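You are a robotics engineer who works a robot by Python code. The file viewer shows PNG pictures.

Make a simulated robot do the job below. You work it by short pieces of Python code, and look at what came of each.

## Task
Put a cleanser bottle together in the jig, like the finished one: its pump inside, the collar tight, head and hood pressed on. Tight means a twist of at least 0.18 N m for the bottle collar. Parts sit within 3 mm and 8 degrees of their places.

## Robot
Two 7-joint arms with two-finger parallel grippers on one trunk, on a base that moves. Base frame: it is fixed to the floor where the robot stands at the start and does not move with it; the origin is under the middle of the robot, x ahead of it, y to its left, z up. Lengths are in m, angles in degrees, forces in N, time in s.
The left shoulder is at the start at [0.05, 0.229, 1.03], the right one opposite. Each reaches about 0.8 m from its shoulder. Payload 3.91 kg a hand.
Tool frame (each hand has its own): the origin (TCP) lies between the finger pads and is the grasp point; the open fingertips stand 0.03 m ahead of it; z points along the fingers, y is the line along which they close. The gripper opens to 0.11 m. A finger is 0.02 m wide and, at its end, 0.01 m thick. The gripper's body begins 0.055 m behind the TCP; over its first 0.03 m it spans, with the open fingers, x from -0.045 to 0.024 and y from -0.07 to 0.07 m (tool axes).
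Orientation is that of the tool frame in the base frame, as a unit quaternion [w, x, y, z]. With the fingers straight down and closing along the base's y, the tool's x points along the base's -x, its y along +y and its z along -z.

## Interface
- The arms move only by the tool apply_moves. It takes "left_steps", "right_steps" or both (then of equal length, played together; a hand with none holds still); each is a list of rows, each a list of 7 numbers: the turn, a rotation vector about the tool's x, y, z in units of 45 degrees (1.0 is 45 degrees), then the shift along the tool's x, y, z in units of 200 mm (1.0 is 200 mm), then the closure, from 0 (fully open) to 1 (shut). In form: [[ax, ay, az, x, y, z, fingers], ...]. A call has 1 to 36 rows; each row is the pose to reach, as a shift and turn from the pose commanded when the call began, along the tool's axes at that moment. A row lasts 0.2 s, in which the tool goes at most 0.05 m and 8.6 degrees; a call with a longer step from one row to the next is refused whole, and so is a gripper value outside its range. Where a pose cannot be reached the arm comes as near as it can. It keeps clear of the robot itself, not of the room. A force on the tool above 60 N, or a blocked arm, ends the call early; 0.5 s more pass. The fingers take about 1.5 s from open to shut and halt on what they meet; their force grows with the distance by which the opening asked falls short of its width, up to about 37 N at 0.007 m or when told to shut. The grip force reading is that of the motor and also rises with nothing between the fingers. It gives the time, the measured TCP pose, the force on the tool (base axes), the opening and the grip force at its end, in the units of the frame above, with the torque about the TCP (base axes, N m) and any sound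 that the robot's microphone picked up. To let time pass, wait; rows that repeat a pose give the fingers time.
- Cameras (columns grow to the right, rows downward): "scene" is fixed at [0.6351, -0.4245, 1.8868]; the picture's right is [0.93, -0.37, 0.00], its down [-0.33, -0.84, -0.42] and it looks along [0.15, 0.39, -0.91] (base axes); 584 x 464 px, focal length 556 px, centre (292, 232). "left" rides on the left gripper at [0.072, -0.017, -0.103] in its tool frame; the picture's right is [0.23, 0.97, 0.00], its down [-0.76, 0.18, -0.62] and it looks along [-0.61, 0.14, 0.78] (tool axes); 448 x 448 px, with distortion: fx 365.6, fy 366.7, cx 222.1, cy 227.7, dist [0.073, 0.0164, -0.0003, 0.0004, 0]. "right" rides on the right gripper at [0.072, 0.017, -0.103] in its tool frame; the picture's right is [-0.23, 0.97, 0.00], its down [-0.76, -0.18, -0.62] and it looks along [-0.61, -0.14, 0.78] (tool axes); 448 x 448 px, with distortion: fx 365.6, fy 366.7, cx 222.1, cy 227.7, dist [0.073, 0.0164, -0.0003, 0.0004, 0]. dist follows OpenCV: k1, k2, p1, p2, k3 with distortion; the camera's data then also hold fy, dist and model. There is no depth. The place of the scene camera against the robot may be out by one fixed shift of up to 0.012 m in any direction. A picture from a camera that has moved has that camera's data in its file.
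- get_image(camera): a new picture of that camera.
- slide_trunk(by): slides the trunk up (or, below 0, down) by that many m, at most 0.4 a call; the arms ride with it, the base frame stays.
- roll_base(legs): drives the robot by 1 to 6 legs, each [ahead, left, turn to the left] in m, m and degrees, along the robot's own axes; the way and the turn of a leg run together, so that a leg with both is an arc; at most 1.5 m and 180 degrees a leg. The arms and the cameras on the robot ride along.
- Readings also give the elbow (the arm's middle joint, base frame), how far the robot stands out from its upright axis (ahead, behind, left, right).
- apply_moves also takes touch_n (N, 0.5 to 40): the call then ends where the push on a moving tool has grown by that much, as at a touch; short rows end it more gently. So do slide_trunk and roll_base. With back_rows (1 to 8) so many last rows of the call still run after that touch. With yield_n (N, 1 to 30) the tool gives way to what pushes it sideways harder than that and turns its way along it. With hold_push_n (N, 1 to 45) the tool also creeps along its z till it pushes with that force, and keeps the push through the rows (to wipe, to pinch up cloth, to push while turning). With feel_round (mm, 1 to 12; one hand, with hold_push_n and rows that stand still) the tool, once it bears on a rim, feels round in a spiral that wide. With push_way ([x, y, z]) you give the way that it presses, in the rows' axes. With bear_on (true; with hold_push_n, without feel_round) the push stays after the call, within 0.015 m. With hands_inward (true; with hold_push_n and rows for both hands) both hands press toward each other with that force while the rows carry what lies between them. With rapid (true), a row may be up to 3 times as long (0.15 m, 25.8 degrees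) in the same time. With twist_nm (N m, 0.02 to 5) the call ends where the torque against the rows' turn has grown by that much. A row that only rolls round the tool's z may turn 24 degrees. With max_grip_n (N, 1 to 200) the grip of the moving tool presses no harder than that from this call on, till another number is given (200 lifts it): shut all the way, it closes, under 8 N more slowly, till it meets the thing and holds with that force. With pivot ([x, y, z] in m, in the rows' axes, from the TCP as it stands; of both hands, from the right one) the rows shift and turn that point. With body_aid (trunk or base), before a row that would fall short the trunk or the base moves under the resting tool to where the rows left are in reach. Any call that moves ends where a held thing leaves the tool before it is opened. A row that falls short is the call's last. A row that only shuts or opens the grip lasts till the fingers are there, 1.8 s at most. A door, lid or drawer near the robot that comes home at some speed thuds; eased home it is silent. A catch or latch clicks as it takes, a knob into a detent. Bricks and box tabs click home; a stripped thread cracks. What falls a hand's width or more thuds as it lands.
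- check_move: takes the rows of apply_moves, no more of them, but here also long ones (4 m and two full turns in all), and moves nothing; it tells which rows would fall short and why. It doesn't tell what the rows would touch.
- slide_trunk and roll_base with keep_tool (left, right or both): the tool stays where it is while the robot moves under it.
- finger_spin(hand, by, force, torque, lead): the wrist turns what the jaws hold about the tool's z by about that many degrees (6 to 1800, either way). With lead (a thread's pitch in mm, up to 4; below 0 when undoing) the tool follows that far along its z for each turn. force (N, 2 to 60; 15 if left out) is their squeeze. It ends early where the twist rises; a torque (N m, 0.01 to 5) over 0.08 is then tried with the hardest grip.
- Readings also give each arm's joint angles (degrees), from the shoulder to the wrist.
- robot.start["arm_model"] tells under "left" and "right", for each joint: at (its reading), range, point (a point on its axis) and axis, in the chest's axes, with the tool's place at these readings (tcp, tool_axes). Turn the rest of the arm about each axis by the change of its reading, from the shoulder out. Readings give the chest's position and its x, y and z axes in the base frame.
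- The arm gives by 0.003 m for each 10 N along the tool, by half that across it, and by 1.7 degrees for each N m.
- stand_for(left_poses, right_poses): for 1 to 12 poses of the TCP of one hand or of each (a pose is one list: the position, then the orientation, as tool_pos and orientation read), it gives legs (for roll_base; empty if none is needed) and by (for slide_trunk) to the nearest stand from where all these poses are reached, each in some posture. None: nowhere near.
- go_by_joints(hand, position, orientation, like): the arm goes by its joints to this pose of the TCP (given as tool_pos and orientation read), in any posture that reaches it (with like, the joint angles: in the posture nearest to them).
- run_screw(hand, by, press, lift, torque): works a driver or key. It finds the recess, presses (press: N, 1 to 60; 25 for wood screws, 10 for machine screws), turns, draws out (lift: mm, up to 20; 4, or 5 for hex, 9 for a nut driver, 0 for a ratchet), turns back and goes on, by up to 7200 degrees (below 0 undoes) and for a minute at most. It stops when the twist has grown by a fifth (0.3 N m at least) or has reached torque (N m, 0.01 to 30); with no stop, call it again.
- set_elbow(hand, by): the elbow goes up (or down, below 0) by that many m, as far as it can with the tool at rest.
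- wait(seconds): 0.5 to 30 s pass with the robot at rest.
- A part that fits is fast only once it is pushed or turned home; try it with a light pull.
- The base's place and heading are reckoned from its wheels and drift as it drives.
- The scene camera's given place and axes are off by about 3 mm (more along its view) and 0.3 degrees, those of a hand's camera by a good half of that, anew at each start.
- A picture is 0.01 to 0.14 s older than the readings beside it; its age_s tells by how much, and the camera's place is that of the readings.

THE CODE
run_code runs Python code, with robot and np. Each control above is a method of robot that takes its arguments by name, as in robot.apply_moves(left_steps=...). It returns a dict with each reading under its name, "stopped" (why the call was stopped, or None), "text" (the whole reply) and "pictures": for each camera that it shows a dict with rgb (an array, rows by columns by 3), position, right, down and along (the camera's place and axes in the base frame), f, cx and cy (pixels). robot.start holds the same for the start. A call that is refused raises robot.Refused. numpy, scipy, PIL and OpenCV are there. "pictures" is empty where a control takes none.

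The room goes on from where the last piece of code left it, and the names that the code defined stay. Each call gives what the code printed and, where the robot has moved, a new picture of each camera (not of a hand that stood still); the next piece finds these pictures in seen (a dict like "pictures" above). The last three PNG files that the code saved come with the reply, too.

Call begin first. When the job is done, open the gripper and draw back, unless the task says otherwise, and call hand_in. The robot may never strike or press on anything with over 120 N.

Request:
begin()

```text
The code runs in /workdir/runs/start0.
clock: 0.0
left_tool_pos: [0.4127, 0.0558, 1.054]
left_orientation: [0.0, 0.0, 1.0, 0.0]
left_wrist_force: [0.2, -0.2, -0.2]
left_wrist_torque: [-0.01, -0.01, -0.06]
left_width: 0.11
left_finger_force: 0.1
left_joint angles: [104.5, 19.7, -68.7, 91.3, 105.8, -115.2, 77.8]
left_elbow: [0.3354, 0.3148, 1.1102]
right_tool_pos: [0.3234, -0.3546, 1.0501]
right_orientation: [0.0, 0.0, 1.0, 0.0]
right_wrist_force: [-0.3, 0.1, -0.3]
right_wrist_torque: [0.0, -0.01, -0.01]
right_width: 0.1101
right_finger_force: 0.0
right_joint angles: [0.0, 116.4, 25.7, 113.8, -55.0, 100.2, -146.9]
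right_elbow: [0.0682, -0.5017, 1.1746]
trunk travel left (down, up): [-0.25, 0.253]
robot x, y, heading: [-0.0018, 0.0005, -0.0]
stands out: [0.458, 0.295, 0.383, 0.576]
chest position: [-0.0004, -0.0002, 1.0309]
chest axes: [[1.0, 0.0, 0.0], [0.0, 1.0, 0.0], [0.0, 0.0, 1.0]]
at 0 s; pictures: scene, right, left
```

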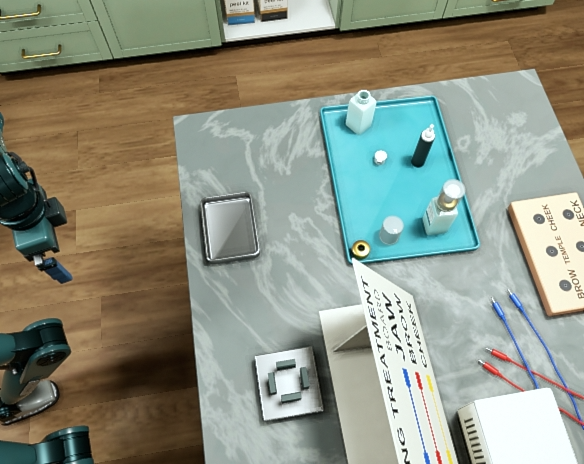

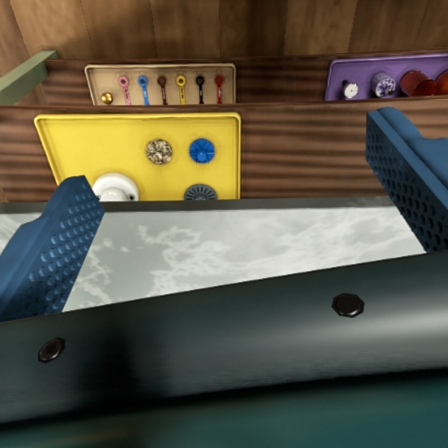

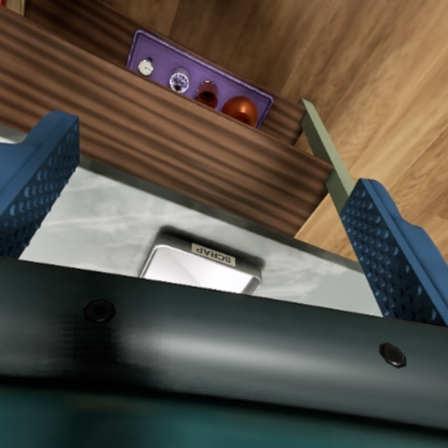

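```python
from PIL import Image
import cv2, json
st=robot.start
for k,v in st.items():
    if k!='pictures': print(k, v)
for c,p in st['pictures'].items():
    print(c,{k:v for k,v in p.items() if k!='rgb'})
im=st['pictures']['scene']['rgb']
Image.fromarray(im[70:290,300:500]).resize((1000,1100),Image.LANCZOS).save('a.png')
Image.fromarray(im[290:464,220:420]).resize((1000,870),Image.LANCZOS).save('b.png')
Image.fromarray(im).resize((1168,928),Image.LANCZOS).save('c.png')
```

```text
stopped None
text clock: 0.0
left_tool_pos: [0.4127, 0.0558, 1.054]
left_orientation: [0.0, 0.0, 1.0, 0.0]
left_wrist_force: [0.2, -0.2, -0.2]
left_wrist_torque: [-0.01, -0.01, -0.06]
left_width: 0.11
left_finger_force: 0.1
left_joint angles: [104.5, 19.7, -68.7, 91.3, 105.8, -115.2, 77.8]
left_elbow: [0.3354, 0.3148, 1.1102]
right_tool_pos: [0.3234, -0.3546, 1.0501]
right_orientation: [0.0, 0.0, 1.0, 0.0]
right_wrist_force: [-0.3, 0.1, -0.3]
right_wrist_torque: [0.0, -0.01, -0.01]
right_width: 0.1101
right_finger_force: 0.0
right_joint angles: [0.0, 116.4, 25.7, 113.8, -55.0, 100.2, -146.9]
right_elbow: [0.0682, -0.5017, 1.1746]
trunk travel left (down, up): [-0.25, 0.253]
robot x, y, heading: [-0.0018, 0.0005, -0.0]
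stands out: [0.458, 0.295, 0.383, 0.576]
chest position: [-0.0004, -0.0002, 1.0309]
chest axes: [[1.0, 0.0, 0.0], [0.0, 1.0, 0.0], [0.0, 0.0, 1.0]]
clock 0.0
left_tool_pos [0.4127, 0.0558, 1.054]
left_orientation [0.0, 0.0, 1.0, 0.0]
left_wrist_force [0.2, -0.2, -0.2]
left_wrist_torque [-0.01, -0.01, -0.06]
left_width 0.11
left_finger_force 0.1
left_joint angles [104.5, 19.7, -68.7, 91.3, 105.8, -115.2, 77.8]
left_elbow [0.3354, 0.3148, 1.1102]
right_tool_pos [0.3234, -0.3546, 1.0501]
right_orientation [0.0, 0.0, 1.0, 0.0]
right_wrist_force [-0.3, 0.1, -0.3]
right_wrist_torque [0.0, -0.01, -0.01]
right_width 0.1101
right_finger_force 0.0
right_joint angles [0.0, 116.4, 25.7, 113.8, -55.0, 100.2, -146.9]
right_elbow [0.0682, -0.5017, 1.1746]
trunk travel left (down, up) [-0.25, 0.253]
robot x, y, heading [-0.0018, 0.0005, -0.0]
stands out [0.458, 0.295, 0.383, 0.576]
chest position [-0.0004, -0.0002, 1.0309]
chest axes [[1.0, 0.0, 0.0], [0.0, 1.0, 0.0], [0.0, 0.0, 1.0]]
arm_model {'left': {'at': [104.5, 19.68, -68.67, 91.32, 105.75, -115.17, 77.79], 'range': [[-66.0, 170.0], [-23.0, 147.0], [-147.0, 147.0], [2.0, 144.0], [-164.0, 164.0], [-115.0, 115.0], [-172.0, 172.0]], 'point': [[0.05, 0.1646, 0.0], [0.05, 0.229, 0.0], [0.1348, 0.2603, 0.0219], [0.3368, 0.3159, 0.0817], [0.3736, 0.2373, 0.1275], [0.4126, 0.0568, 0.2142], [0.4126, 0.0568, 0.1592]], 'axis': [[0.0, -1.0, 0.0], [-0.2505, 0.0, 0.9681], [-0.9116, -0.3368, -0.2358], [0.3519, -0.3425, -0.8711], [-0.1916, 0.8846, -0.4252], [-0.9773, -0.2117, 0.0], [0.0, 0.0, 1.0]], 'slides': [False, False, False, False, False, False, False], 'tcp': [0.4126, 0.0568, 0.0242], 'tool_axes': [[-1.0, -0.0002, 0.0], [-0.0002, 1.0, 0.0], [0.0, 0.0, -1.0]]}, 'right': {'at': [0.04, 116.43, 25.74, 113.76, -55.0, 100.2, -146.86], 'range':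 [[-66.0, 170.0], [-23.0, 147.0], [-147.0, 147.0], [2.0, 144.0], [-164.0, 164.0], [-115.0, 115.0], [-172.0, 172.0]], 'point': [[0.05, -0.1646, 0.0], [0.05, -0.229, 0.0], [0.05, -0.3123, 0.0414], [0.0679, -0.5027, 0.1458], [0.1543, -0.4659, 0.1741], [0.3225, -0.3562, 0.2102], [0.3225, -0.3562, 0.1552]], 'axis': [[0.0, -1.0, 0.0], [-1.0, 0.0, -0.0007], [-0.0003, -0.8954, 0.4452], [-0.4349, 0.401, 0.8063], [0.8243, 0.5377, 0.1772], [-0.5464, 0.8375, 0.0001], [0.0, 0.0001, -1.0]], 'slides': [False, False, False, False, False, False, False], 'tcp': [0.3225, -0.3562, 0.0202], 'tool_axes': [[-1.0, 0.0004, 0.0], [0.0004, 1.0, 0.0001], [0.0, 0.0001, -1.0]]}}
scene {'position': array([ 0.6351, -0.4245,  1.8868]), 'right': array([ 0.9307, -0.3659,  0.    ]), 'down': array([-0.3319, -0.8444, -0.4206]), 'along': array([ 0.1539,  0.3914, -0.9073]), 'f': 556.1, 'cx': 292.0, 'cy': 232.0, 'age_s': 0.048}
right {'position': array([ 0.2491, -0.3388,  1.1525]), 'right': array([ 2.290e-01,  9.735e-01, -2.000e-04]), 'down': array([ 0.7613, -0.179 ,  0.6231]), 'along': array([ 0.6065, -0.1428, -0.7821]), 'f': 365.6, 'cx': 222.1, 'cy': 227.7, 'fy': 366.7, 'dist': array([ 0.073 ,  0.0164, -0.0003,  0.0004,  0.    ]), 'model': 'radial', 'age_s': 0.052}
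left {'position': array([0.3406, 0.0409, 1.1575]), 'right': array([-0.2264,  0.974 , -0.0016]), 'down': array([0.7617, 0.178 , 0.623 ]), 'along': array([ 0.6071,  0.1398, -0.7823]), 'f': 365.6, 'cx': 222.1, 'cy': 227.7, 'fy': 366.7, 'dist': array([ 0.073 ,  0.0164, -0.0003,  0.0004,  0.    ]), 'model': 'radial', 'age_s': 0.045}
at 0 s; pictures: a.png, b.png, c.png
```

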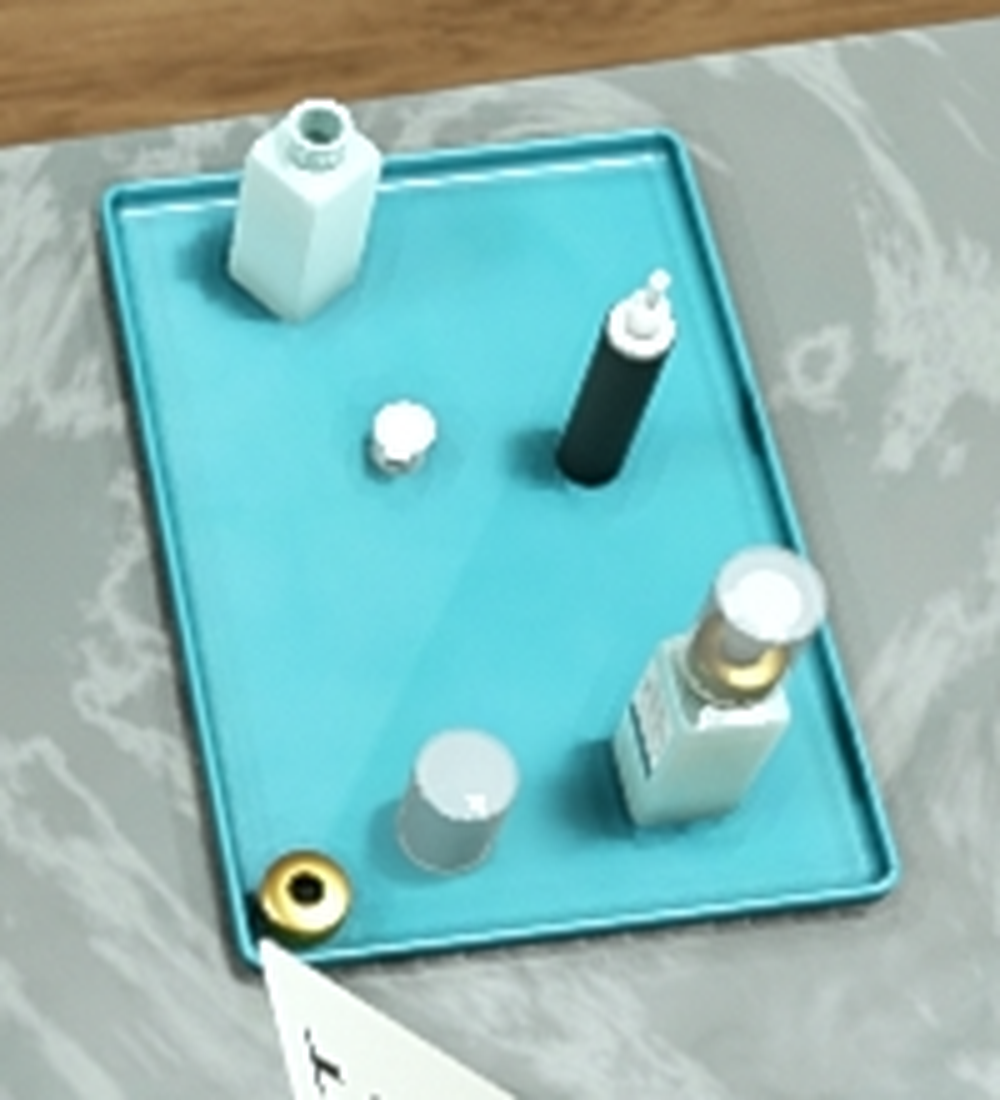

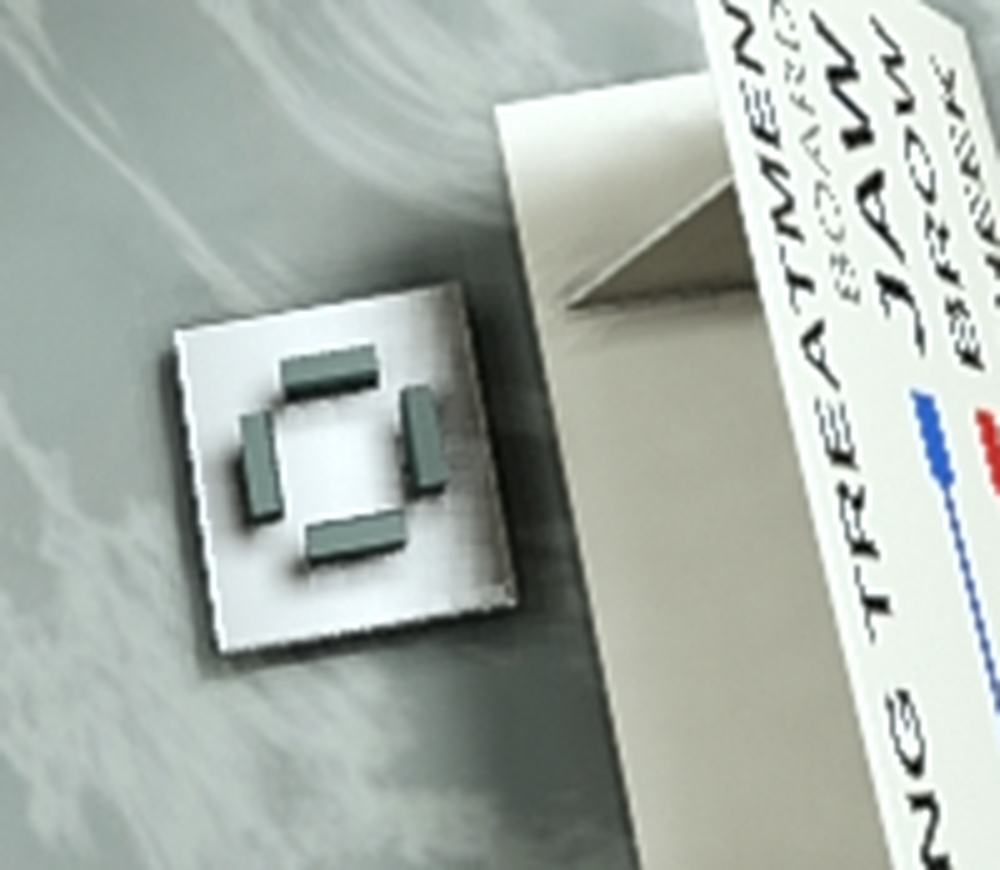

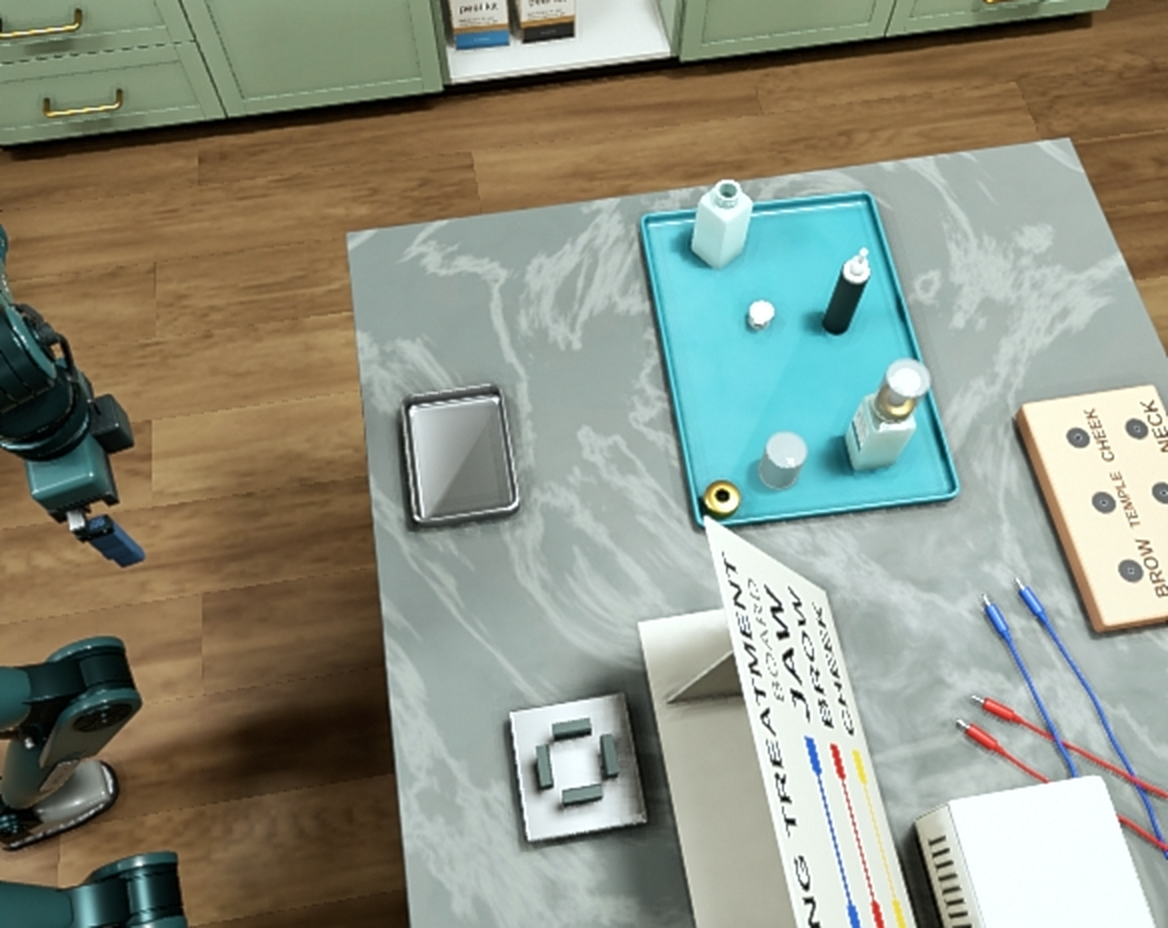

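```python
from scipy.spatial.transform import Rotation as R
np.set_printoptions(precision=4, suppress=True)
def ray(p,u,v):
    if 'dist' in p and p.get('dist') is not None:
        K=np.array([[p['f'],0,p['cx']],[0,p['fy'],p['cy']],[0,0,1]])
        x,y=cv2.undistortPoints(np.array([[[u,v]]],dtype=np.float64),K,np.array(p['dist'],dtype=np.float64))[0,0]
    else:
        x=(u-p['cx'])/p['f']; y=(v-p['cy'])/p['f']
    d=x*np.array(p['right'])+y*np.array(p['down'])+np.array(p['along'])
    return np.array(p['position'],float), d/np.linalg.norm(d)
def onz(p,u,v,z):
    o,d=ray(p,u,v); return o+d*(z-o[2])/d[2]
def proj(p,P):
    P=np.atleast_2d(P)-np.array(p['position'])
    x=P@np.array(p['right']); y=P@np.array(p['down']); z=P@np.array(p['along'])
    x=x/z;y=y/z
    if 'dist' in p and p.get('dist') is not None:
        k1,k2,p1,p2,k3=p['dist']; r2=x*x+y*y; f=1+k1*r2+k2*r2*r2+k3*r2**3
        xd=x*f+2*p1*x*y+p2*(r2+2*x*x); yd=y*f+p1*(r2+2*y*y)+2*p2*x*y
        return np.c_[p['f']*xd+p['cx'],p['fy']*yd+p['cy']]
    return np.c_[p['f']*x+p['cx'],p['f']*y+p['cy']]
def tri(obs):
    A=np.zeros((3,3));b=np.zeros(3);rs=[]
    for p,u,v in obs:
        o,d=ray(p,u,v);M=np.eye(3)-np.outer(d,d);A+=M;b+=M@o;rs.append((o,d))
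    X=np.linalg.solve(A,b)
    return X,[round(float(np.linalg.norm(np.cross(X-o,d))),4) for o,d in rs]
S0=st['pictures']['scene'];L0=st['pictures']['left'];R0=st['pictures']['right']
for z in [0.7,0.75,0.8,0.85,0.9]:
    print(z,'scene edge',onz(S0,173.5,116,z),onz(S0,204,463,z),'R',onz(R0,110,212,z),onz(R0,390,207,z),'L',onz(L0,90,168,z),onz(L0,350,270,z))
print(tri([(S0,202,197),(L0,262,268)]),tri([(S0,206,263),(L0,160,233)]))
```

```text
0.7 scene edge [0.671  0.5103 0.7   ] [ 0.4911 -0.3164  0.7   ] R [ 0.5314 -0.5804  0.7   ] [ 0.619  -0.1687  0.7   ] L [ 0.6339 -0.082   0.7   ] [0.7364 0.3606 0.7   ]
0.75 scene edge [0.6695 0.4709 0.75  ] [ 0.4972 -0.321   0.75  ] R [ 0.5002 -0.5537  0.75  ] [ 0.5782 -0.1875  0.75  ] L [ 0.6018 -0.0685  0.75  ] [0.6931 0.3257 0.75  ]
0.8 scene edge [0.668  0.4315 0.8   ] [ 0.5033 -0.3255  0.8   ] R [ 0.469 -0.527  0.8  ] [ 0.5373 -0.2063  0.8   ] L [ 0.5698 -0.0551  0.8   ] [0.6499 0.2907 0.8   ]
0.85 scene edge [0.6665 0.3921 0.85  ] [ 0.5093 -0.3301  0.85  ] R [ 0.4378 -0.5003  0.85  ] [ 0.4964 -0.2251  0.85  ] L [ 0.5377 -0.0417  0.85  ] [0.6066 0.2558 0.85  ]
0.9 scene edge [0.665  0.3527 0.9   ] [ 0.5154 -0.3346  0.9   ] R [ 0.4066 -0.4736  0.9   ] [ 0.4555 -0.2439  0.9   ] L [ 0.5057 -0.0283  0.9   ] [0.5634 0.2209 0.9   ]
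(array([0.6626, 0.1762, 0.8185]), [0.009, 0.009]) (array([0.6248, 0.0321, 0.8239]), [0.0013, 0.0013])
at 0 s; pictures: none, as the robot has not moved
```

```python
zt=0.81
pts={'bottle base front':(358.5,134),'head':(380,161),'pump stand':(418,163),'sample':(437,229),'hood':(389.5,238),'collar':(361,250),'jig':(288,384),
'jigc1':(255,356),'jigc2':(312,347),'jigc3':(323.5,411),'jigc4':(264,421),'boardfoot':(319,311),'boardfoot2':(348,463),'tray1':(320,108),'tray2':(436,96),'tray3':(480,248),'tray4':(349,264),'corner2':(535,69),'corner1':(173.5,116)}
for k,(u,v) in pts.items(): print(k,onz(S0,u,v,zt))
for z in [0.81,0.9,1.0,1.05,1.1,1.15]:
    print(z,onz(S0,352.5,258,z),onz(S0,414,295,z),onz(S0,404,463,z),onz(S0,457,463,z))
```

```text
bottle base front [1.0534 0.2171 0.81  ]
head [1.0685 0.1322 0.81  ]
pump stand [1.1463 0.0959 0.81  ]
sample [ 1.1091 -0.0669  0.81  ]
hood [ 1.0053 -0.0488  0.81  ]
collar [ 0.9375 -0.0519  0.81  ]
jig [ 0.6946 -0.2526  0.81  ]
jigc1 [ 0.6544 -0.1798  0.81  ]
jigc2 [ 0.7637 -0.204   0.81  ]
jigc3 [ 0.7382 -0.3224  0.81  ]
jigc4 [ 0.6292 -0.2986  0.81  ]
boardfoot [ 0.8043 -0.142   0.81  ]
boardfoot2 [ 0.7443 -0.4207  0.81  ]
tray1 [0.9988 0.3184 0.81  ]
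tray2 [1.2724 0.249  0.81  ]
tray3 [ 1.1727 -0.1394  0.81  ]
tray4 [ 0.9012 -0.0716  0.81  ]
corner2 [1.5387 0.2334 0.81  ]
corner1 [0.6677 0.4236 0.81  ]
0.81 [ 0.9135 -0.0619  0.81  ] [ 0.9965 -0.1815  0.81  ] [ 0.8376 -0.4574  0.81  ] [ 0.9259 -0.4921  0.81  ]
0.9 [ 0.8902 -0.0922  0.9   ] [ 0.9663 -0.2018  0.9   ] [ 0.8207 -0.4546  0.9   ] [ 0.9016 -0.4864  0.9   ]
1.0 [ 0.8644 -0.1259  1.    ] [ 0.9327 -0.2244  1.    ] [ 0.8019 -0.4516  1.    ] [ 0.8746 -0.4802  1.    ]
1.05 [ 0.8514 -0.1427  1.05  ] [ 0.9159 -0.2357  1.05  ] [ 0.7925 -0.4501  1.05  ] [ 0.8611 -0.477   1.05  ]
1.1 [ 0.8385 -0.1596  1.1   ] [ 0.8992 -0.247   1.1   ] [ 0.7831 -0.4485  1.1   ] [ 0.8476 -0.4739  1.1   ]
1.15 [ 0.8256 -0.1764  1.15  ] [ 0.8824 -0.2583  1.15  ] [ 0.7737 -0.447   1.15  ] [ 0.8341 -0.4708  1.15  ]
at 0 s; pictures: none, as the robot has not moved
```

```python
yaw=np.radians(-12.5)
N=np.array([np.cos(yaw),np.sin(yaw),0]);T=np.array([-np.sin(yaw),np.cos(yaw),0])
def nt(P): return np.array([P@N,P@T,P[2]])
print('wheel',onz(S0,59,385,0.05),onz(S0,59,385,0.1),onz(S0,20,420,0.05))
print('cab',[nt(onz(S0,u,v,z)) for u,v in [(10,72),(220,45),(550,5)] for z in (0.0,0.1)])
def quat(Rm):
    q=R.from_matrix(Rm).as_quat(); return [float(q[3]),float(q[0]),float(q[1]),float(q[2])]
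def rotm(q): return R.from_quat([q[1],q[2],q[3],q[0]]).as_matrix()
RD=np.diag([-1.,1,-1])
def ori(yaw_deg,tilt_deg=0):
    # tilt>0: fingers point forward (away from wrist) along heading yaw
    return R.from_euler('z',yaw_deg,degrees=True).as_matrix()@R.from_euler('y',-tilt_deg,degrees=True).as_matrix()@RD
print(ori(0,30))
P={'bottle':[1.06,0.235,0.9],'head':[1.0685,0.1322,0.84],'pump':[1.1463,0.0959,0.93],'hood':[1.0053,-0.0488,0.85],'collar':[0.9375,-0.0519,0.84],'jig':[0.6946,-0.2526,0.93]}
for k,p in P.items():
    for tilt in (0,30,60):
        r=robot.stand_for(left_poses=[p+quat(ori(-12.5,tilt))])
        print(k,tilt,r['text'] if r else r)
```

```text
wheel [0.0473 0.1364 0.05  ] [0.0633 0.1211 0.1   ] [-0.0887  0.0741  0.05  ]
cab [array([-0.2353,  1.5282,  0.    ]), array([-0.1851,  1.4326,  0.1   ]), array([0.6753, 1.5386, 0.    ]), array([0.6773, 1.4424, 0.1   ]), array([2.2035, 1.5415, 0.    ]), array([2.1244, 1.4452, 0.1   ])]
[[-0.866  0.     0.5  ]
 [ 0.     1.     0.   ]
 [-0.5    0.    -0.866]]
bottle 0 legs: [[0.3, 0.15, 0.0], [0.0, 0.0, -60.0]]
by: 0.0
bottle 30 legs: [[0.3, 0.15, 0.0], [0.0, 0.0, -60.0]]
by: 0.0
bottle 60 legs: [[0.3, 0.15, 0.0], [0.0, 0.0, -30.0]]
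by: 0.0
head 0 legs: [[0.3, 0.15, 0.0], [0.0, 0.0, -60.0]]
by: 0.0
head 30 legs: [[0.3, 0.15, 0.0], [0.0, 0.0, -60.0]]
by: 0.0
head 60 legs: [[0.3, 0.15, 0.0], [0.0, 0.0, -30.0]]
by: 0.0
pump 0 legs: [[0.9, 0.675, 0.0], [0.0, 0.0, -90.0]]
by: 0.1
pump 30 legs: [[0.3, 0.15, 0.0], [0.0, 0.0, -60.0]]
by: 0.0
pump 60 legs: [[0.3, 0.15, 0.0], [0.0, 0.0, -60.0]]
by: 0.0
hood 0 legs: [[0.3, 0.15, 0.0], [0.0, 0.0, -90.0]]
by: 0.0
hood 30 legs: [[0.225, 0.0, 0.0], [0.0, 0.0, -60.0]]
by: 0.0
hood 60 legs: [[0.225, -0.075, 0.0], [0.0, 0.0, -30.0]]
by: 0.0
collar 0 legs: [[0.225, -0.075, 0.0], [0.0, 0.0, -60.0]]
by: 0.0
collar 30 legs: [[0.225, -0.075, 0.0], [0.0, 0.0, -30.0]]
by: 0.0
collar 60 legs: [[0.225, -0.075, 0.0], [0.0, 0.0, -15.0]]
by: 0.0
jig 0 legs: [[0.225, -0.15, 0.0], [0.0, 0.0, -15.0]]
by: 0.0
jig 30 legs: [[0.225, -0.15, 0.0]]
by: 0.0
jig 60 legs: [[0.15, -0.15, 0.0]]
by: 0.0
at 0 s; pictures: scene
```

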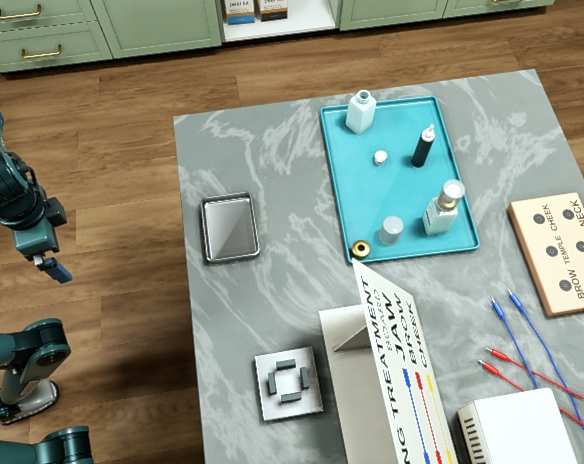

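```python
from scipy.optimize import least_squares
AM=st['arm_model']
def fk(hand,q,allpts=False):
    m=AM[hand];Rr=np.eye(3);t=np.zeros(3);pts=[]
    for i in range(7):
        a=np.array(m['axis'][i]);a=a/np.linalg.norm(a);p=np.array(m['point'][i])
        pts.append(Rr@p+t)
        Ri=R.from_rotvec(a*np.radians(q[i]-m['at'][i])).as_matrix()
        t=Rr@(p-Ri@p)+t;Rr=Rr@Ri
    pos=Rr@np.array(m['tcp'])+t;Ro=Rr@np.array(m['tool_axes']).T
    return (pos,Ro,pts) if allpts else (pos,Ro)
def ik(hand,pos,Ro,chest,head,q0=None,wel=0.0):
    Rc=R.from_euler('z',head,degrees=True).as_matrix()
    pl=Rc.T@(np.array(pos)-np.array(chest));Rl=Rc.T@Ro
    rg=np.array(AM[hand]['range']);mid=rg.mean(1);half=(rg[:,1]-rg[:,0])/2
    if q0 is None:q0=np.array(AM[hand]['at'])
    q0=np.clip(q0,rg[:,0]+1,rg[:,1]-1)
    def f(q):
        p,Rr,pts=fk(hand,q,True)
        return np.r_[(p-pl)*1000,R.from_matrix(Rr@Rl.T).as_rotvec()*200,0.5*((q-mid)/half)**3]
    s=least_squares(f,q0,bounds=(rg[:,0],rg[:,1]),max_nfev=60)
    p,Rr,pts=fk(hand,s.x,True)
    return s.x,np.linalg.norm(p-pl),np.degrees(np.linalg.norm(R.from_matrix(Rr@Rl.T).as_rotvec())),Rc@pts[3]+np.array(chest)
print(fk('left',st['left_joint angles']))
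for name,poses in {'all top':[p+quat(ori(-12.5,0)) for p in P.values()],
                   'pump15':[p+quat(ori(-12.5,15 if k=='pump' else 0)) for k,p in P.items()],
                   'pump25':[p+quat(ori(-12.5,25 if k=='pump' else 0)) for k,p in P.items()]}.items():
    r=robot.stand_for(left_poses=poses);print(name,r['text'] if r else r)
```

```text
(array([0.4126, 0.057 , 0.0241]), array([[-1.    , -0.0008, -0.0012],
       [-0.0008,  1.    ,  0.0006],
       [ 0.0012,  0.0006, -1.    ]]))
all top legs: None
by: None
pump15 legs: [[0.3, 0.15, 0.0], [0.0, 0.0, -90.0]]
by: 0.0
pump25 legs: [[0.3, 0.15, 0.0], [0.0, 0.0, -90.0]]
by: 0.0
at 0 s; pictures: scene
```

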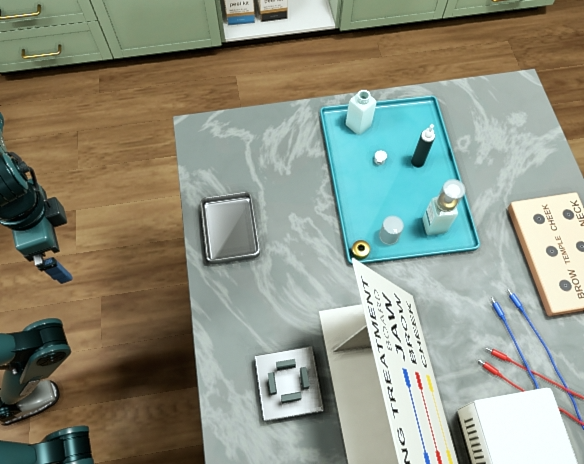

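```python
for chest,head in [([0.3,0.12,1.16],-65),([0.3,0.12,1.16],-80),([0.3,0.12,1.16],-95)]:
    print(chest,head)
    for k,p in P.items():
        for yw,tilt in ([(-12.5,0)] if k!='pump' else [(-12.5,0),(-12.5,10),(-12.5,20)]):
            best=None
            for q0 in ([60,40,-40,60,60,-70,30],[40,80,-60,60,90,-80,0],[40,80,60,60,-90,80,0],[60,60,0,60,0,80,0],[60,60,0,60,0,-80,0]):
                q,e,ea,el=ik('left',p,ori(yw,tilt),chest,head,q0)
                rg=np.array(AM['left']['range']);c=e*1000+ea+np.sum(((q-rg.mean(1))/((rg[:,1]-rg[:,0])/2))**6)
                if best is None or c<best[0]:best=(c,q,e,ea,el)
            print(' ',k,tilt,np.round(best[1]),round(best[2],4),round(best[3],1),best[4])
```

```text
[0.3, 0.12, 1.16] -65
  bottle 0 [ 45. 102. -76.  64. 113. -68.  11.] 0.0 0.0 [0.7946 0.3277 1.1967]
  head 0 [ 22.  84. -40.  56.  96. -71.  21.] 0.0 0.0 [0.8199 0.2732 1.1234]
  pump 0 [ 78.  60. -40.   8.  50. -87.  -3.] 0.0064 1.7 [0.8363 0.1339 1.1398]
  pump 10 [ 65.  75. -60.  37.  79. -79.  13.] 0.0 0.0 [0.8347 0.2138 1.1281]
  pump 20 [ 45.  84. -48.  55.  80. -66.  24.] 0.0 0.0 [0.8248 0.262  1.1357]
  hood 0 [ 60.  70. -69.  64.  84. -78.  46.] 0.0 0.0 [0.8334 0.1899 1.1024]
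  collar 0 [ 51.  74. -65.  83.  82. -76.  60.] 0.0 0.0 [0.8303 0.2193 1.1033]
  jig 0 [ 89.  41. -96.  91.  89. -84. 103.] 0.0 0.0 [0.803  0.0259 1.1537]
[0.3, 0.12, 1.16] -80
  bottle 0 [  69.  120. -106.   61.  118.  -66.    2.] 0.0 0.0 [0.7867 0.2859 1.2046]
  head 0 [  64.  105. -108.   59.  122.  -58.   11.] 0.0 0.0 [0.824  0.2201 1.1815]
  pump 0 [ 58.  81. -41.   8.  73. -87.  -7.] 0.0012 0.3 [0.8441 0.1034 1.1396]
  pump 10 [ 53. 100. -82.  43. 114. -66.   9.] 0.0 0.0 [0.8337 0.1895 1.1831]
  pump 20 [-22.  62.  66.  59.  42. -87.   8.] 0.0 0.0 [0.805  0.1998 1.0368]
  hood 0 [ 30.  96. -61.  74. 105. -62.  44.] 0.0 0.0 [0.84   0.1624 1.176 ]
  collar 0 [ 29. 101. -65.  92. 100. -55.  58.] 0.0 0.0 [0.8355 0.1756 1.1981]
  jig 0 [ 79.  66. -83. 106. -96.  88. -72.] 0.0 0.0 [0.8289 0.0162 1.1332]
[0.3, 0.12, 1.16] -95
  bottle 0 [  80.  134. -118.   49.  120.  -69.  -10.] 0.0 0.0 [0.7754 0.2303 1.187 ]
  head 0 [  81.  122. -127.   52.  125.  -60.    1.] 0.0 0.0 [0.8067 0.1779 1.1707]
  pump 0 [  98.  102. -131.    8.  122.  -82.  -13.] 0.0075 2.0 [0.8329 0.0729 1.1399]
  pump 10 [  86.  116. -106.   35.  108.  -70.   -1.] 0.0 0.0 [0.8197 0.1447 1.162 ]
  pump 20 [ 52.  72. 116.  53. -60. -78. -46.] 0.0 0.0 [ 0.8179 -0.0323  1.104 ]
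  hood 0 [  63.  114. -105.   76.  114.  -55.   35.] 0.0 0.0 [0.8222 0.1242 1.2043]
  collar 0 [  49.  118. -100.   94.  112.  -44.   47.] 0.0 0.0 [0.8145 0.1233 1.2413]
  jig 0 [ -8. 107. -11. 118. -83.  66. -72.] 0.0 0.0 [ 0.8178 -0.0069  1.2421]
at 0 s; pictures: none, as the robot has not moved
```

```python
def show(r,keys=('left_tool_pos','left_orientation','left_wrist_force','left_wrist_torque','left_width','left_finger_force','left_joint angles','left_elbow')):
    print('stopped:',r['stopped']); 
    for k in keys: print(' ',k,r.get(k))
r=robot.slide_trunk(by=0.15);print(r['text'])
r=robot.roll_base(legs=[[0.18,0.07,0],[0,0,-70]]);print(r['text'])
```

```text
clock: 2.5
left_tool_pos: [0.414, 0.0576, 1.2039]
left_orientation: [0.0, 0.0, 1.0, 0.0]
left_wrist_force: [0.2, -0.8, -0.8]
left_wrist_torque: [0.02, 0.03, -0.02]
left_width: 0.11
left_finger_force: 0.1
left_joint angles: [104.5, 19.7, -68.7, 91.3, 105.8, -115.2, 77.8]
left_elbow: [0.3371, 0.317, 1.2598]
right_tool_pos: [0.3239, -0.3564, 1.1998]
right_orientation: [0.0, 0.0, 1.0, 0.0]
right_wrist_force: [0.4, -0.3, 0.6]
right_wrist_torque: [0.01, 0.01, 0.02]
right_width: 0.1101
right_finger_force: 0.1
right_joint angles: [0.0, 116.4, 25.8, 113.7, -55.0, 100.2, -146.9]
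right_elbow: [0.0679, -0.5073, 1.3237]
trunk travel left (down, up): [-0.4, 0.103]
robot x, y, heading: [-0.0018, 0.0005, -0.0]
stands out: [0.458, 0.295, 0.383, 0.576]
chest position: [0.0008, -0.0008, 1.1791]
chest axes: [[1.0, 0.0, -0.0001], [0.0, 1.0, 0.0], [0.0001, 0.0, 1.0]]
clock: 7.1
left_tool_pos: [0.379, -0.2969, 1.2043]
left_orientation: [-0.001, 0.571, 0.821, 0.0]
left_wrist_force: [-0.7, 0.1, 0.2]
left_wrist_torque: [0.01, 0.06, -0.02]
left_width: 0.11
left_finger_force: 0.1
left_joint angles: [104.6, 19.6, -68.6, 91.2, 105.8, -115.3, 77.7]
left_elbow: [0.5952, -0.135, 1.26]
right_tool_pos: [-0.0397, -0.3571, 1.1998]
right_orientation: [0.0, 0.571, 0.821, 0.0]
right_wrist_force: [0.0, 0.3, -0.2]
right_wrist_torque: [-0.02, 0.0, -0.02]
right_width: 0.1101
right_finger_force: 0.1
right_joint angles: [0.0, 116.5, 25.8, 113.7, -55.0, 100.3, -146.9]
right_elbow: [-0.2642, -0.1715, 1.3246]
trunk travel left (down, up): [-0.399, 0.104]
robot x, y, heading: [0.1818, 0.0689, -69.6]
stands out: [0.458, 0.295, 0.383, 0.575]
chest position: [0.1827, 0.0686, 1.1798]
chest axes: [[0.3482, -0.9374, -0.0001], [0.9374, 0.3482, -0.0002], [0.0003, 0.0, 1.0]]
at 7 s; pictures: scene, right, left
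```

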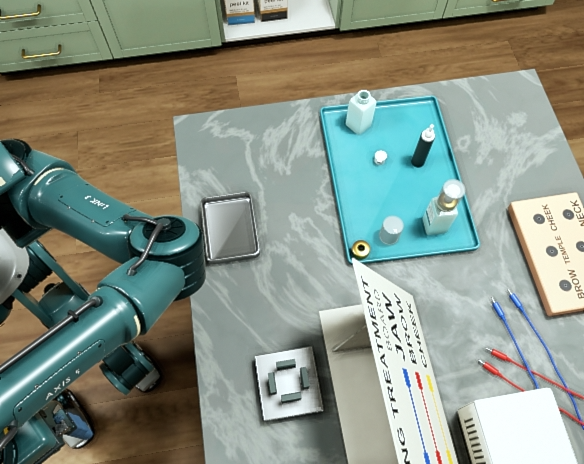

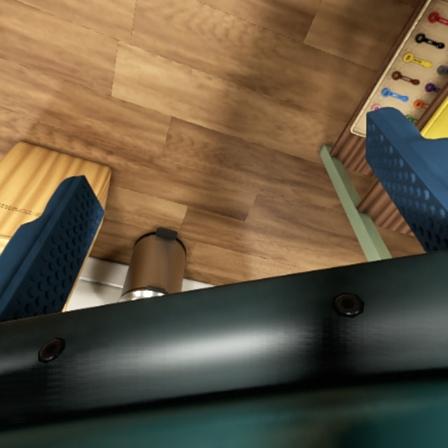

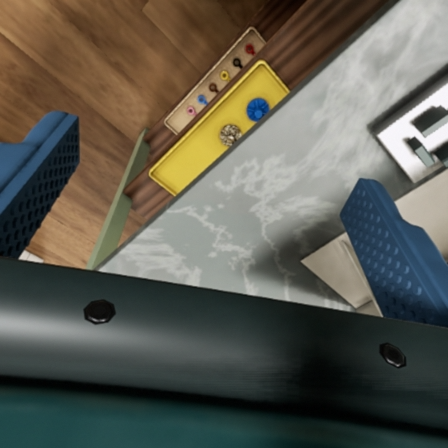

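```python
S=seen['scene']
for z in (0.05,0.3,0.45,0.55):
    print(z,nt(onz(S,160,378,z)),nt(onz(S,92,432,z)))
Image.fromarray(S['rgb'][250:464,0:240]).resize((1080,963),Image.LANCZOS).save('a.png')
poses=[p+quat(ori(-12.5,15 if k=='pump' else 0)) for k,p in P.items()]
r=robot.stand_for(left_poses=poses);print(r['text'])
```

```text
0.05 [0.34   0.1149 0.05  ] [ 0.1209 -0.0182  0.05  ]
0.3 [0.3906 0.0615 0.3   ] [ 0.2014 -0.0534  0.3   ]
0.45 [0.421  0.0295 0.45  ] [ 0.2496 -0.0746  0.45  ]
0.55 [0.4412 0.0082 0.55  ] [ 0.2818 -0.0887  0.55  ]
legs: [[-0.075, 0.15, 0.0], [0.0, 0.0, -15.0]]
by: -0.1
at 7 s; pictures: scene, a.png
```

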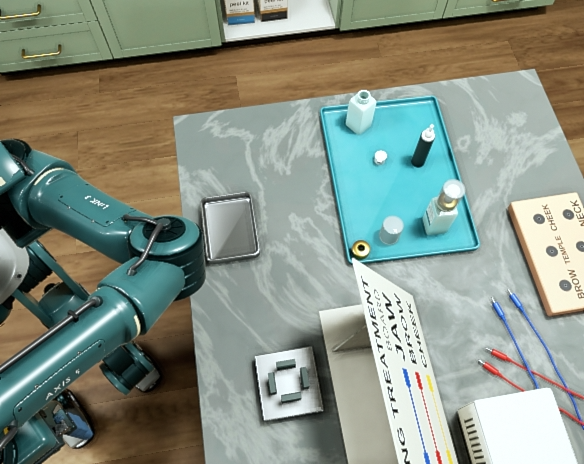

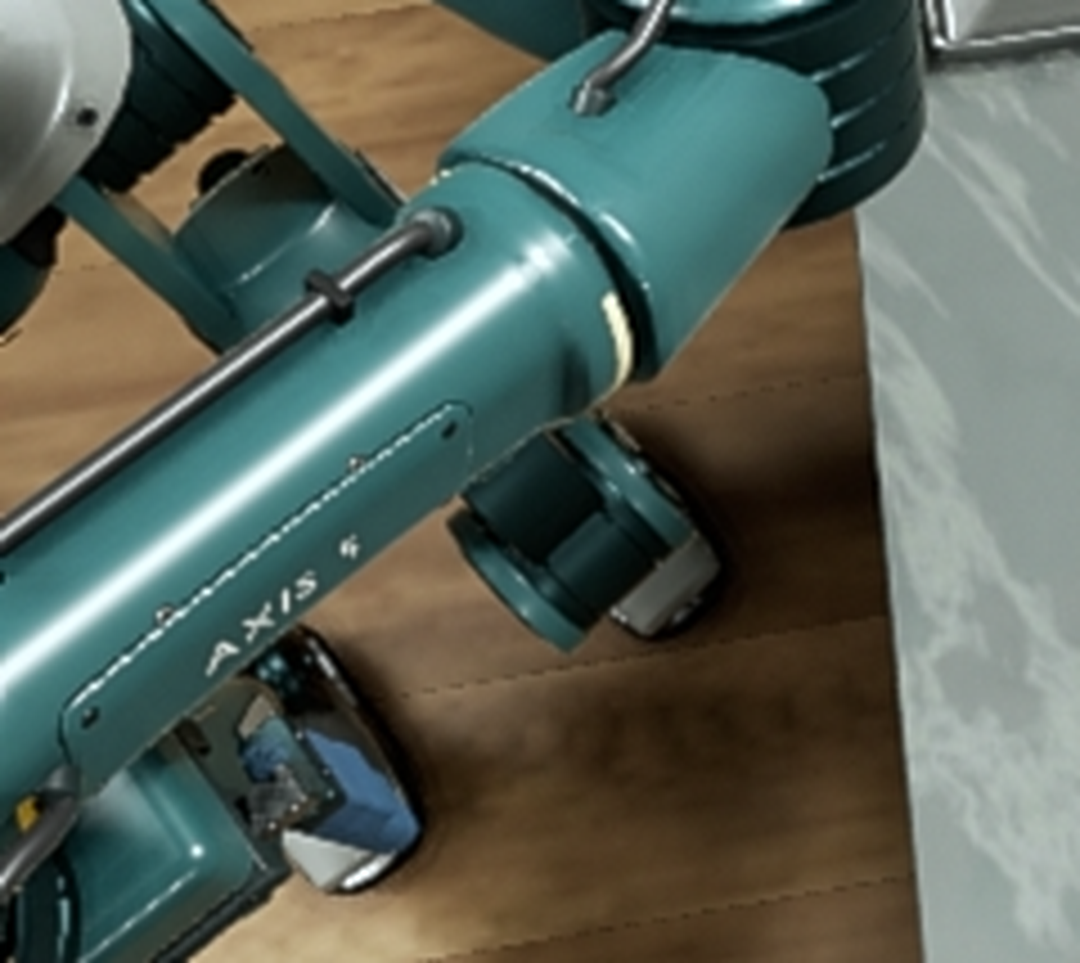

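```python
r=robot.roll_base(legs=[[0,0,-8]])
x,y,h=r['robot x, y, heading'];h=np.radians(h)
d=np.array([0.299-x,0.139-y]);a=d@[np.cos(h),np.sin(h)];l=d@[-np.sin(h),np.cos(h)]
r=robot.roll_base(legs=[[float(a),float(l),0]]);print(r['text'])
```

```text
clock: 10.1
left_tool_pos: [0.4471, -0.2545, 1.2048]
left_orientation: [0.0, 0.626, 0.78, 0.0]
left_wrist_force: [-0.7, -0.5, -0.1]
left_wrist_torque: [0.04, -0.03, -0.03]
left_width: 0.11
left_finger_force: 0.0
left_joint angles: [104.6, 19.6, -68.6, 91.2, 105.8, -115.2, 77.7]
left_elbow: [0.6843, -0.1251, 1.2612]
right_tool_pos: [0.025, -0.2559, 1.1994]
right_orientation: [0.0, 0.626, 0.78, 0.001]
right_wrist_force: [-0.4, -0.2, 0.5]
right_wrist_torque: [-0.03, -0.03, -0.05]
right_width: 0.1101
right_finger_force: 0.0
right_joint angles: [0.0, 116.5, 25.8, 113.7, -55.0, 100.3, -146.9]
right_elbow: [-0.1756, -0.0417, 1.3285]
trunk travel left (down, up): [-0.399, 0.104]
robot x, y, heading: [0.2994, 0.1348, -77.5]
stands out: [0.458, 0.295, 0.382, 0.576]
chest position: [0.3021, 0.1359, 1.1792]
chest axes: [[0.2169, -0.9762, -0.0001], [0.9762, 0.2169, 0.0007], [-0.0006, -0.0002, 1.0]]
at 10 s; pictures: scene, right, left
```

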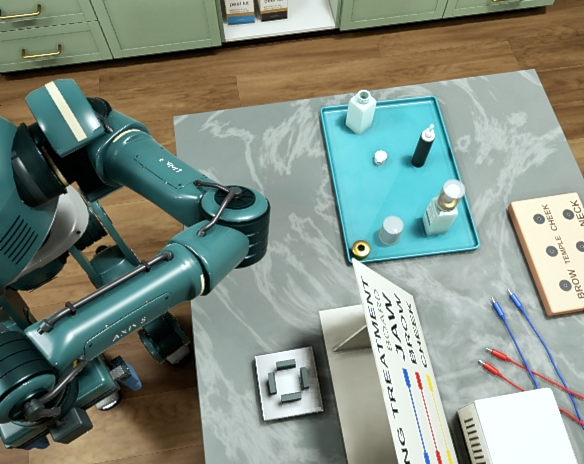

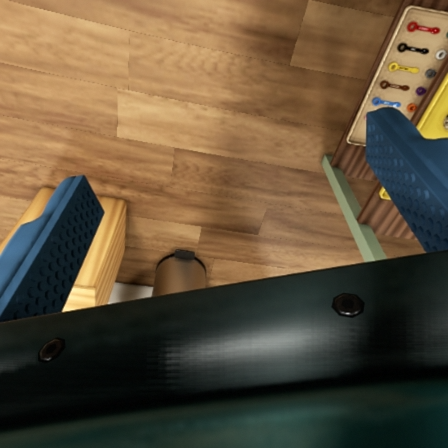

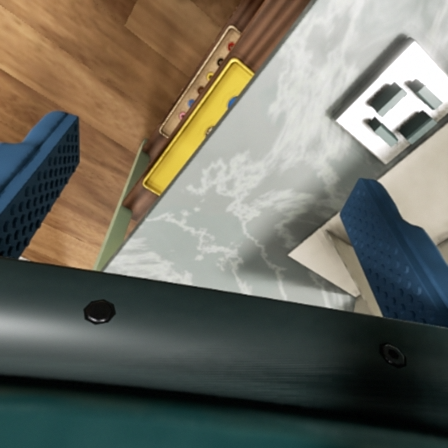

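```python
last=r
grip={'left':0.0,'right':0.0}
def pose(hand,rr=None):
    rr=rr or last
    return np.array(rr[hand+'_tool_pos']),rotm(rr[hand+'_orientation'])
def rows_to(hand,pos,Ro=None,g=None,step=0.035,astep=7.0,start=None,nmin=1):
    p0,R0=start or pose(hand)
    if Ro is None:Ro=R0
    d=R0.T@(np.array(pos)-p0);rv=R.from_matrix(R0.T@Ro).as_rotvec()
    n=int(max(nmin,np.ceil(np.linalg.norm(d)/step),np.ceil(np.degrees(np.linalg.norm(rv))/astep)))
    if g is None:g=grip[hand]
    return [[*map(float,np.degrees(rv)/45*(i/n)),*map(float,d/0.2*(i/n)),float(g)] for i in range(1,n+1)]
def brief(rr,hand='left'):
    p,Ro=pose(hand,rr)
    print(f"[{rr['clock']}] stop={rr['stopped']} pos={p} z={Ro[:,2]} yaw={np.degrees(np.arctan2(-Ro[0,1],Ro[1,1])):.1f} F={rr[hand+'_wrist_force']} T={rr[hand+'_wrist_torque']} w={rr[hand+'_width']} gf={rr[hand+'_finger_force']} q={rr[hand+'_joint angles']} el={rr[hand+'_elbow']}")
    ex=[l for l in rr['text'].split('\n') if not l.startswith(('left_','right_','clock','trunk travel','robot x','stands out','chest'))]
    if ex:print('   ',ex)
def act(hand,rows,quiet=False,**kw):
    global last
    last=robot.apply_moves(**{hand+'_steps':rows},**kw)
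    grip[hand]=rows[-1][6]
    if not quiet:brief(last,hand)
    return last
def goto(hand,pos,Ro=None,g=None,step=0.035,astep=7.0,quiet=False,**kw):
    rows=rows_to(hand,pos,Ro,g,step,astep)
    assert len(rows)<=36,len(rows)
    return act(hand,rows,quiet,**kw)
def check(hand,pos,Ro=None):
    rows=rows_to(hand,pos,Ro)
    rr=robot.check_move(**{hand+'_steps':rows[:36]});print(rr['text'])
def snap(cam):
    return robot.get_image(camera=cam)['pictures'][cam]
def crop(p,box,s,name,grid=0):
    u0,v0,u1,v1=box
    im=Image.fromarray(p['rgb'][v0:v1,u0:u1]).resize(((u1-u0)*s,(v1-v0)*s),Image.BICUBIC)
    if grid:
        from PIL import ImageDraw
        dr=ImageDraw.Draw(im)
        for u in range((u0//grid+1)*grid,u1,grid):
            x=(u-u0+0.5)*s;dr.line([(x,0),(x,8)],fill=(255,0,0));dr.text((x+2,8),str(u),fill=(255,0,0))
        for v in range((v0//grid+1)*grid,v1,grid):
            y=(v-v0+0.5)*s;dr.line([(0,y),(8,y)],fill=(255,0,0));dr.text((10,y-5),str(v),fill=(255,0,0))
    im.save(name);return im
check('left',[0.66,-0.24,1.10],ori(-40))
check('left',[0.66,-0.24,1.10],ori(-12.5))
```

```text
every row is in reach
every row is in reach
at 10 s; pictures: scene
```

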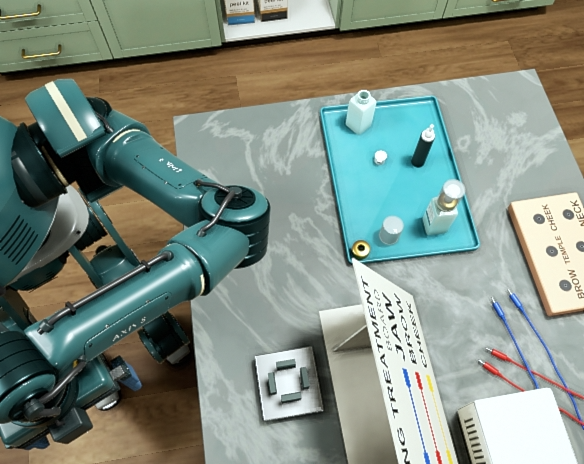

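```python
goto('left',[0.62,-0.235,1.08],ori(-12.5))
J1=snap('left')
crop(J1,(0,0,448,300),2,'a.png',20)
```

```text
[12.6] stop=None pos=[ 0.6205 -0.2362  1.0796] z=[-0.0044 -0.0035 -1.    ] yaw=-12.4 F=[-0.1, -0.6, 0.5] T=[0.0, -0.03, 0.01] w=0.11 gf=0.0 q=[107.0, 52.8, -94.9, 107.8, 102.5, -94.8, 120.2] el=[0.8051, -0.0032, 1.2387]
    ["left joints allow a turn about the tool's z of: [290.0, -50.0]"]
at 13 s; pictures: scene, left, a.png
```

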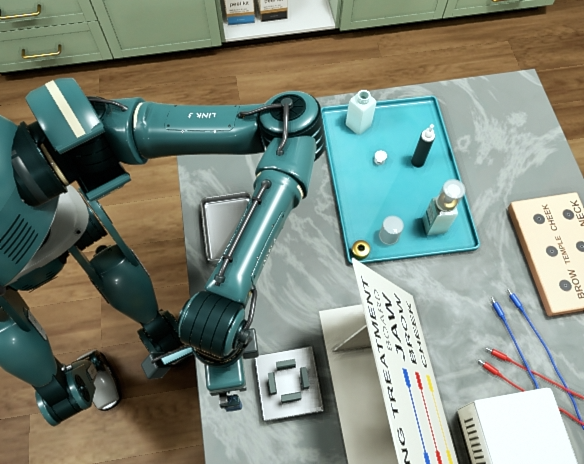

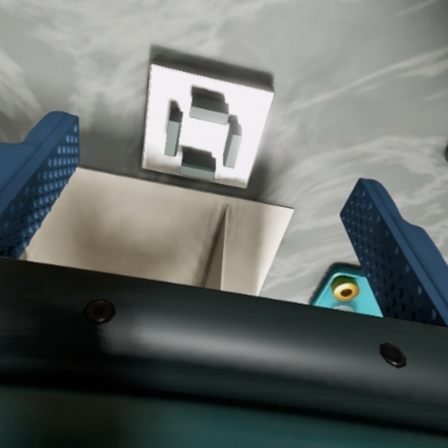

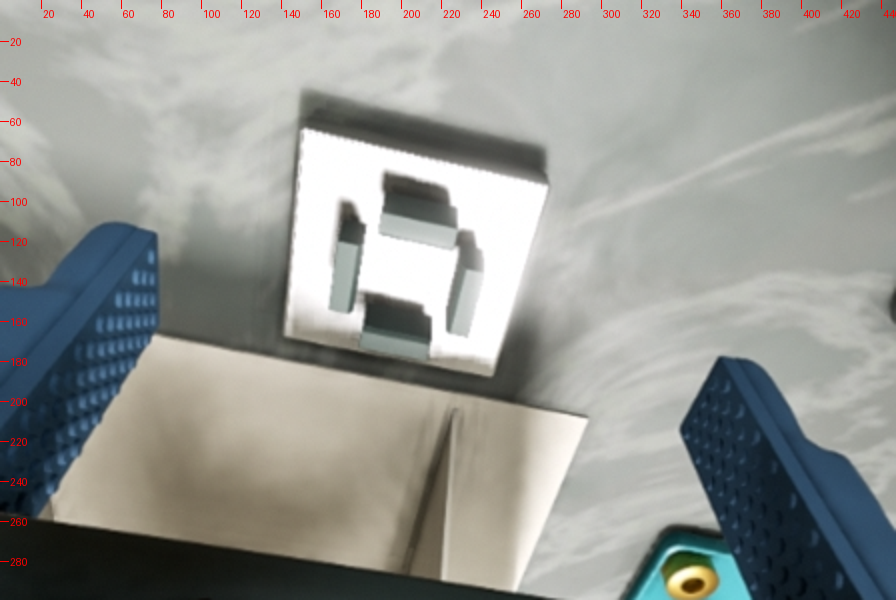

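```python
goto('left',[0.665,-0.245,0.93],ori(-12.5))
J2=snap('left')
goto('left',[0.62,-0.235,0.885],ori(-12.5))
J3=snap('left')
goto('left',[0.69,-0.225,0.93],ori(-90))
J4=snap('left')
crop(J2,(80,20,380,280),4,'a.png',20);crop(J3,(80,80,380,340),4,'b.png',20);crop(J4,(80,20,380,280),4,'c.png',20)
```

```text
[14.1] stop=None pos=[ 0.6658 -0.2432  0.9299] z=[ 0.0042  0.0015 -1.    ] yaw=-12.7 F=[0.3, 0.0, 0.2] T=[0.0, 0.01, 0.02] w=0.11 gf=0.0 q=[92.1, 56.4, -103.5, 104.2, 88.1, -78.5, 112.7] el=[0.8194, 0.0062, 1.1818]
    ["left joints allow a turn about the tool's z of: [280.0, -60.0]"]
[15.2] stop=None pos=[ 0.6204 -0.2363  0.8851] z=[ 0.0006  0.006  -1.    ] yaw=-12.2 F=[0.4, -0.3, -0.1] T=[0.0, 0.01, -0.01] w=0.11 gf=0.2 q=[86.7, 51.0, -105.8, 106.5, 82.8, -73.3, 122.1] el=[0.8032, -0.0189, 1.1657]
    ["left joints allow a turn about the tool's z of: [290.0, -50.0]"]
[18.1] stop=None pos=[ 0.6896 -0.2234  0.9312] z=[-0.0057 -0.0028 -1.    ] yaw=-90.3 F=[-0.4, 0.0, 0.3] T=[0.01, -0.01, 0.04] w=0.11 gf=0.1 q=[92.5, 61.7, -105.0, 106.5, 87.7, -77.3, 32.0] el=[0.8307, 0.0323, 1.1811]
    ["left joints allow a turn about the tool's z of: [200.0, -140.0]"]
at 18 s; pictures: scene, left, a.png, b.png, c.png
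```

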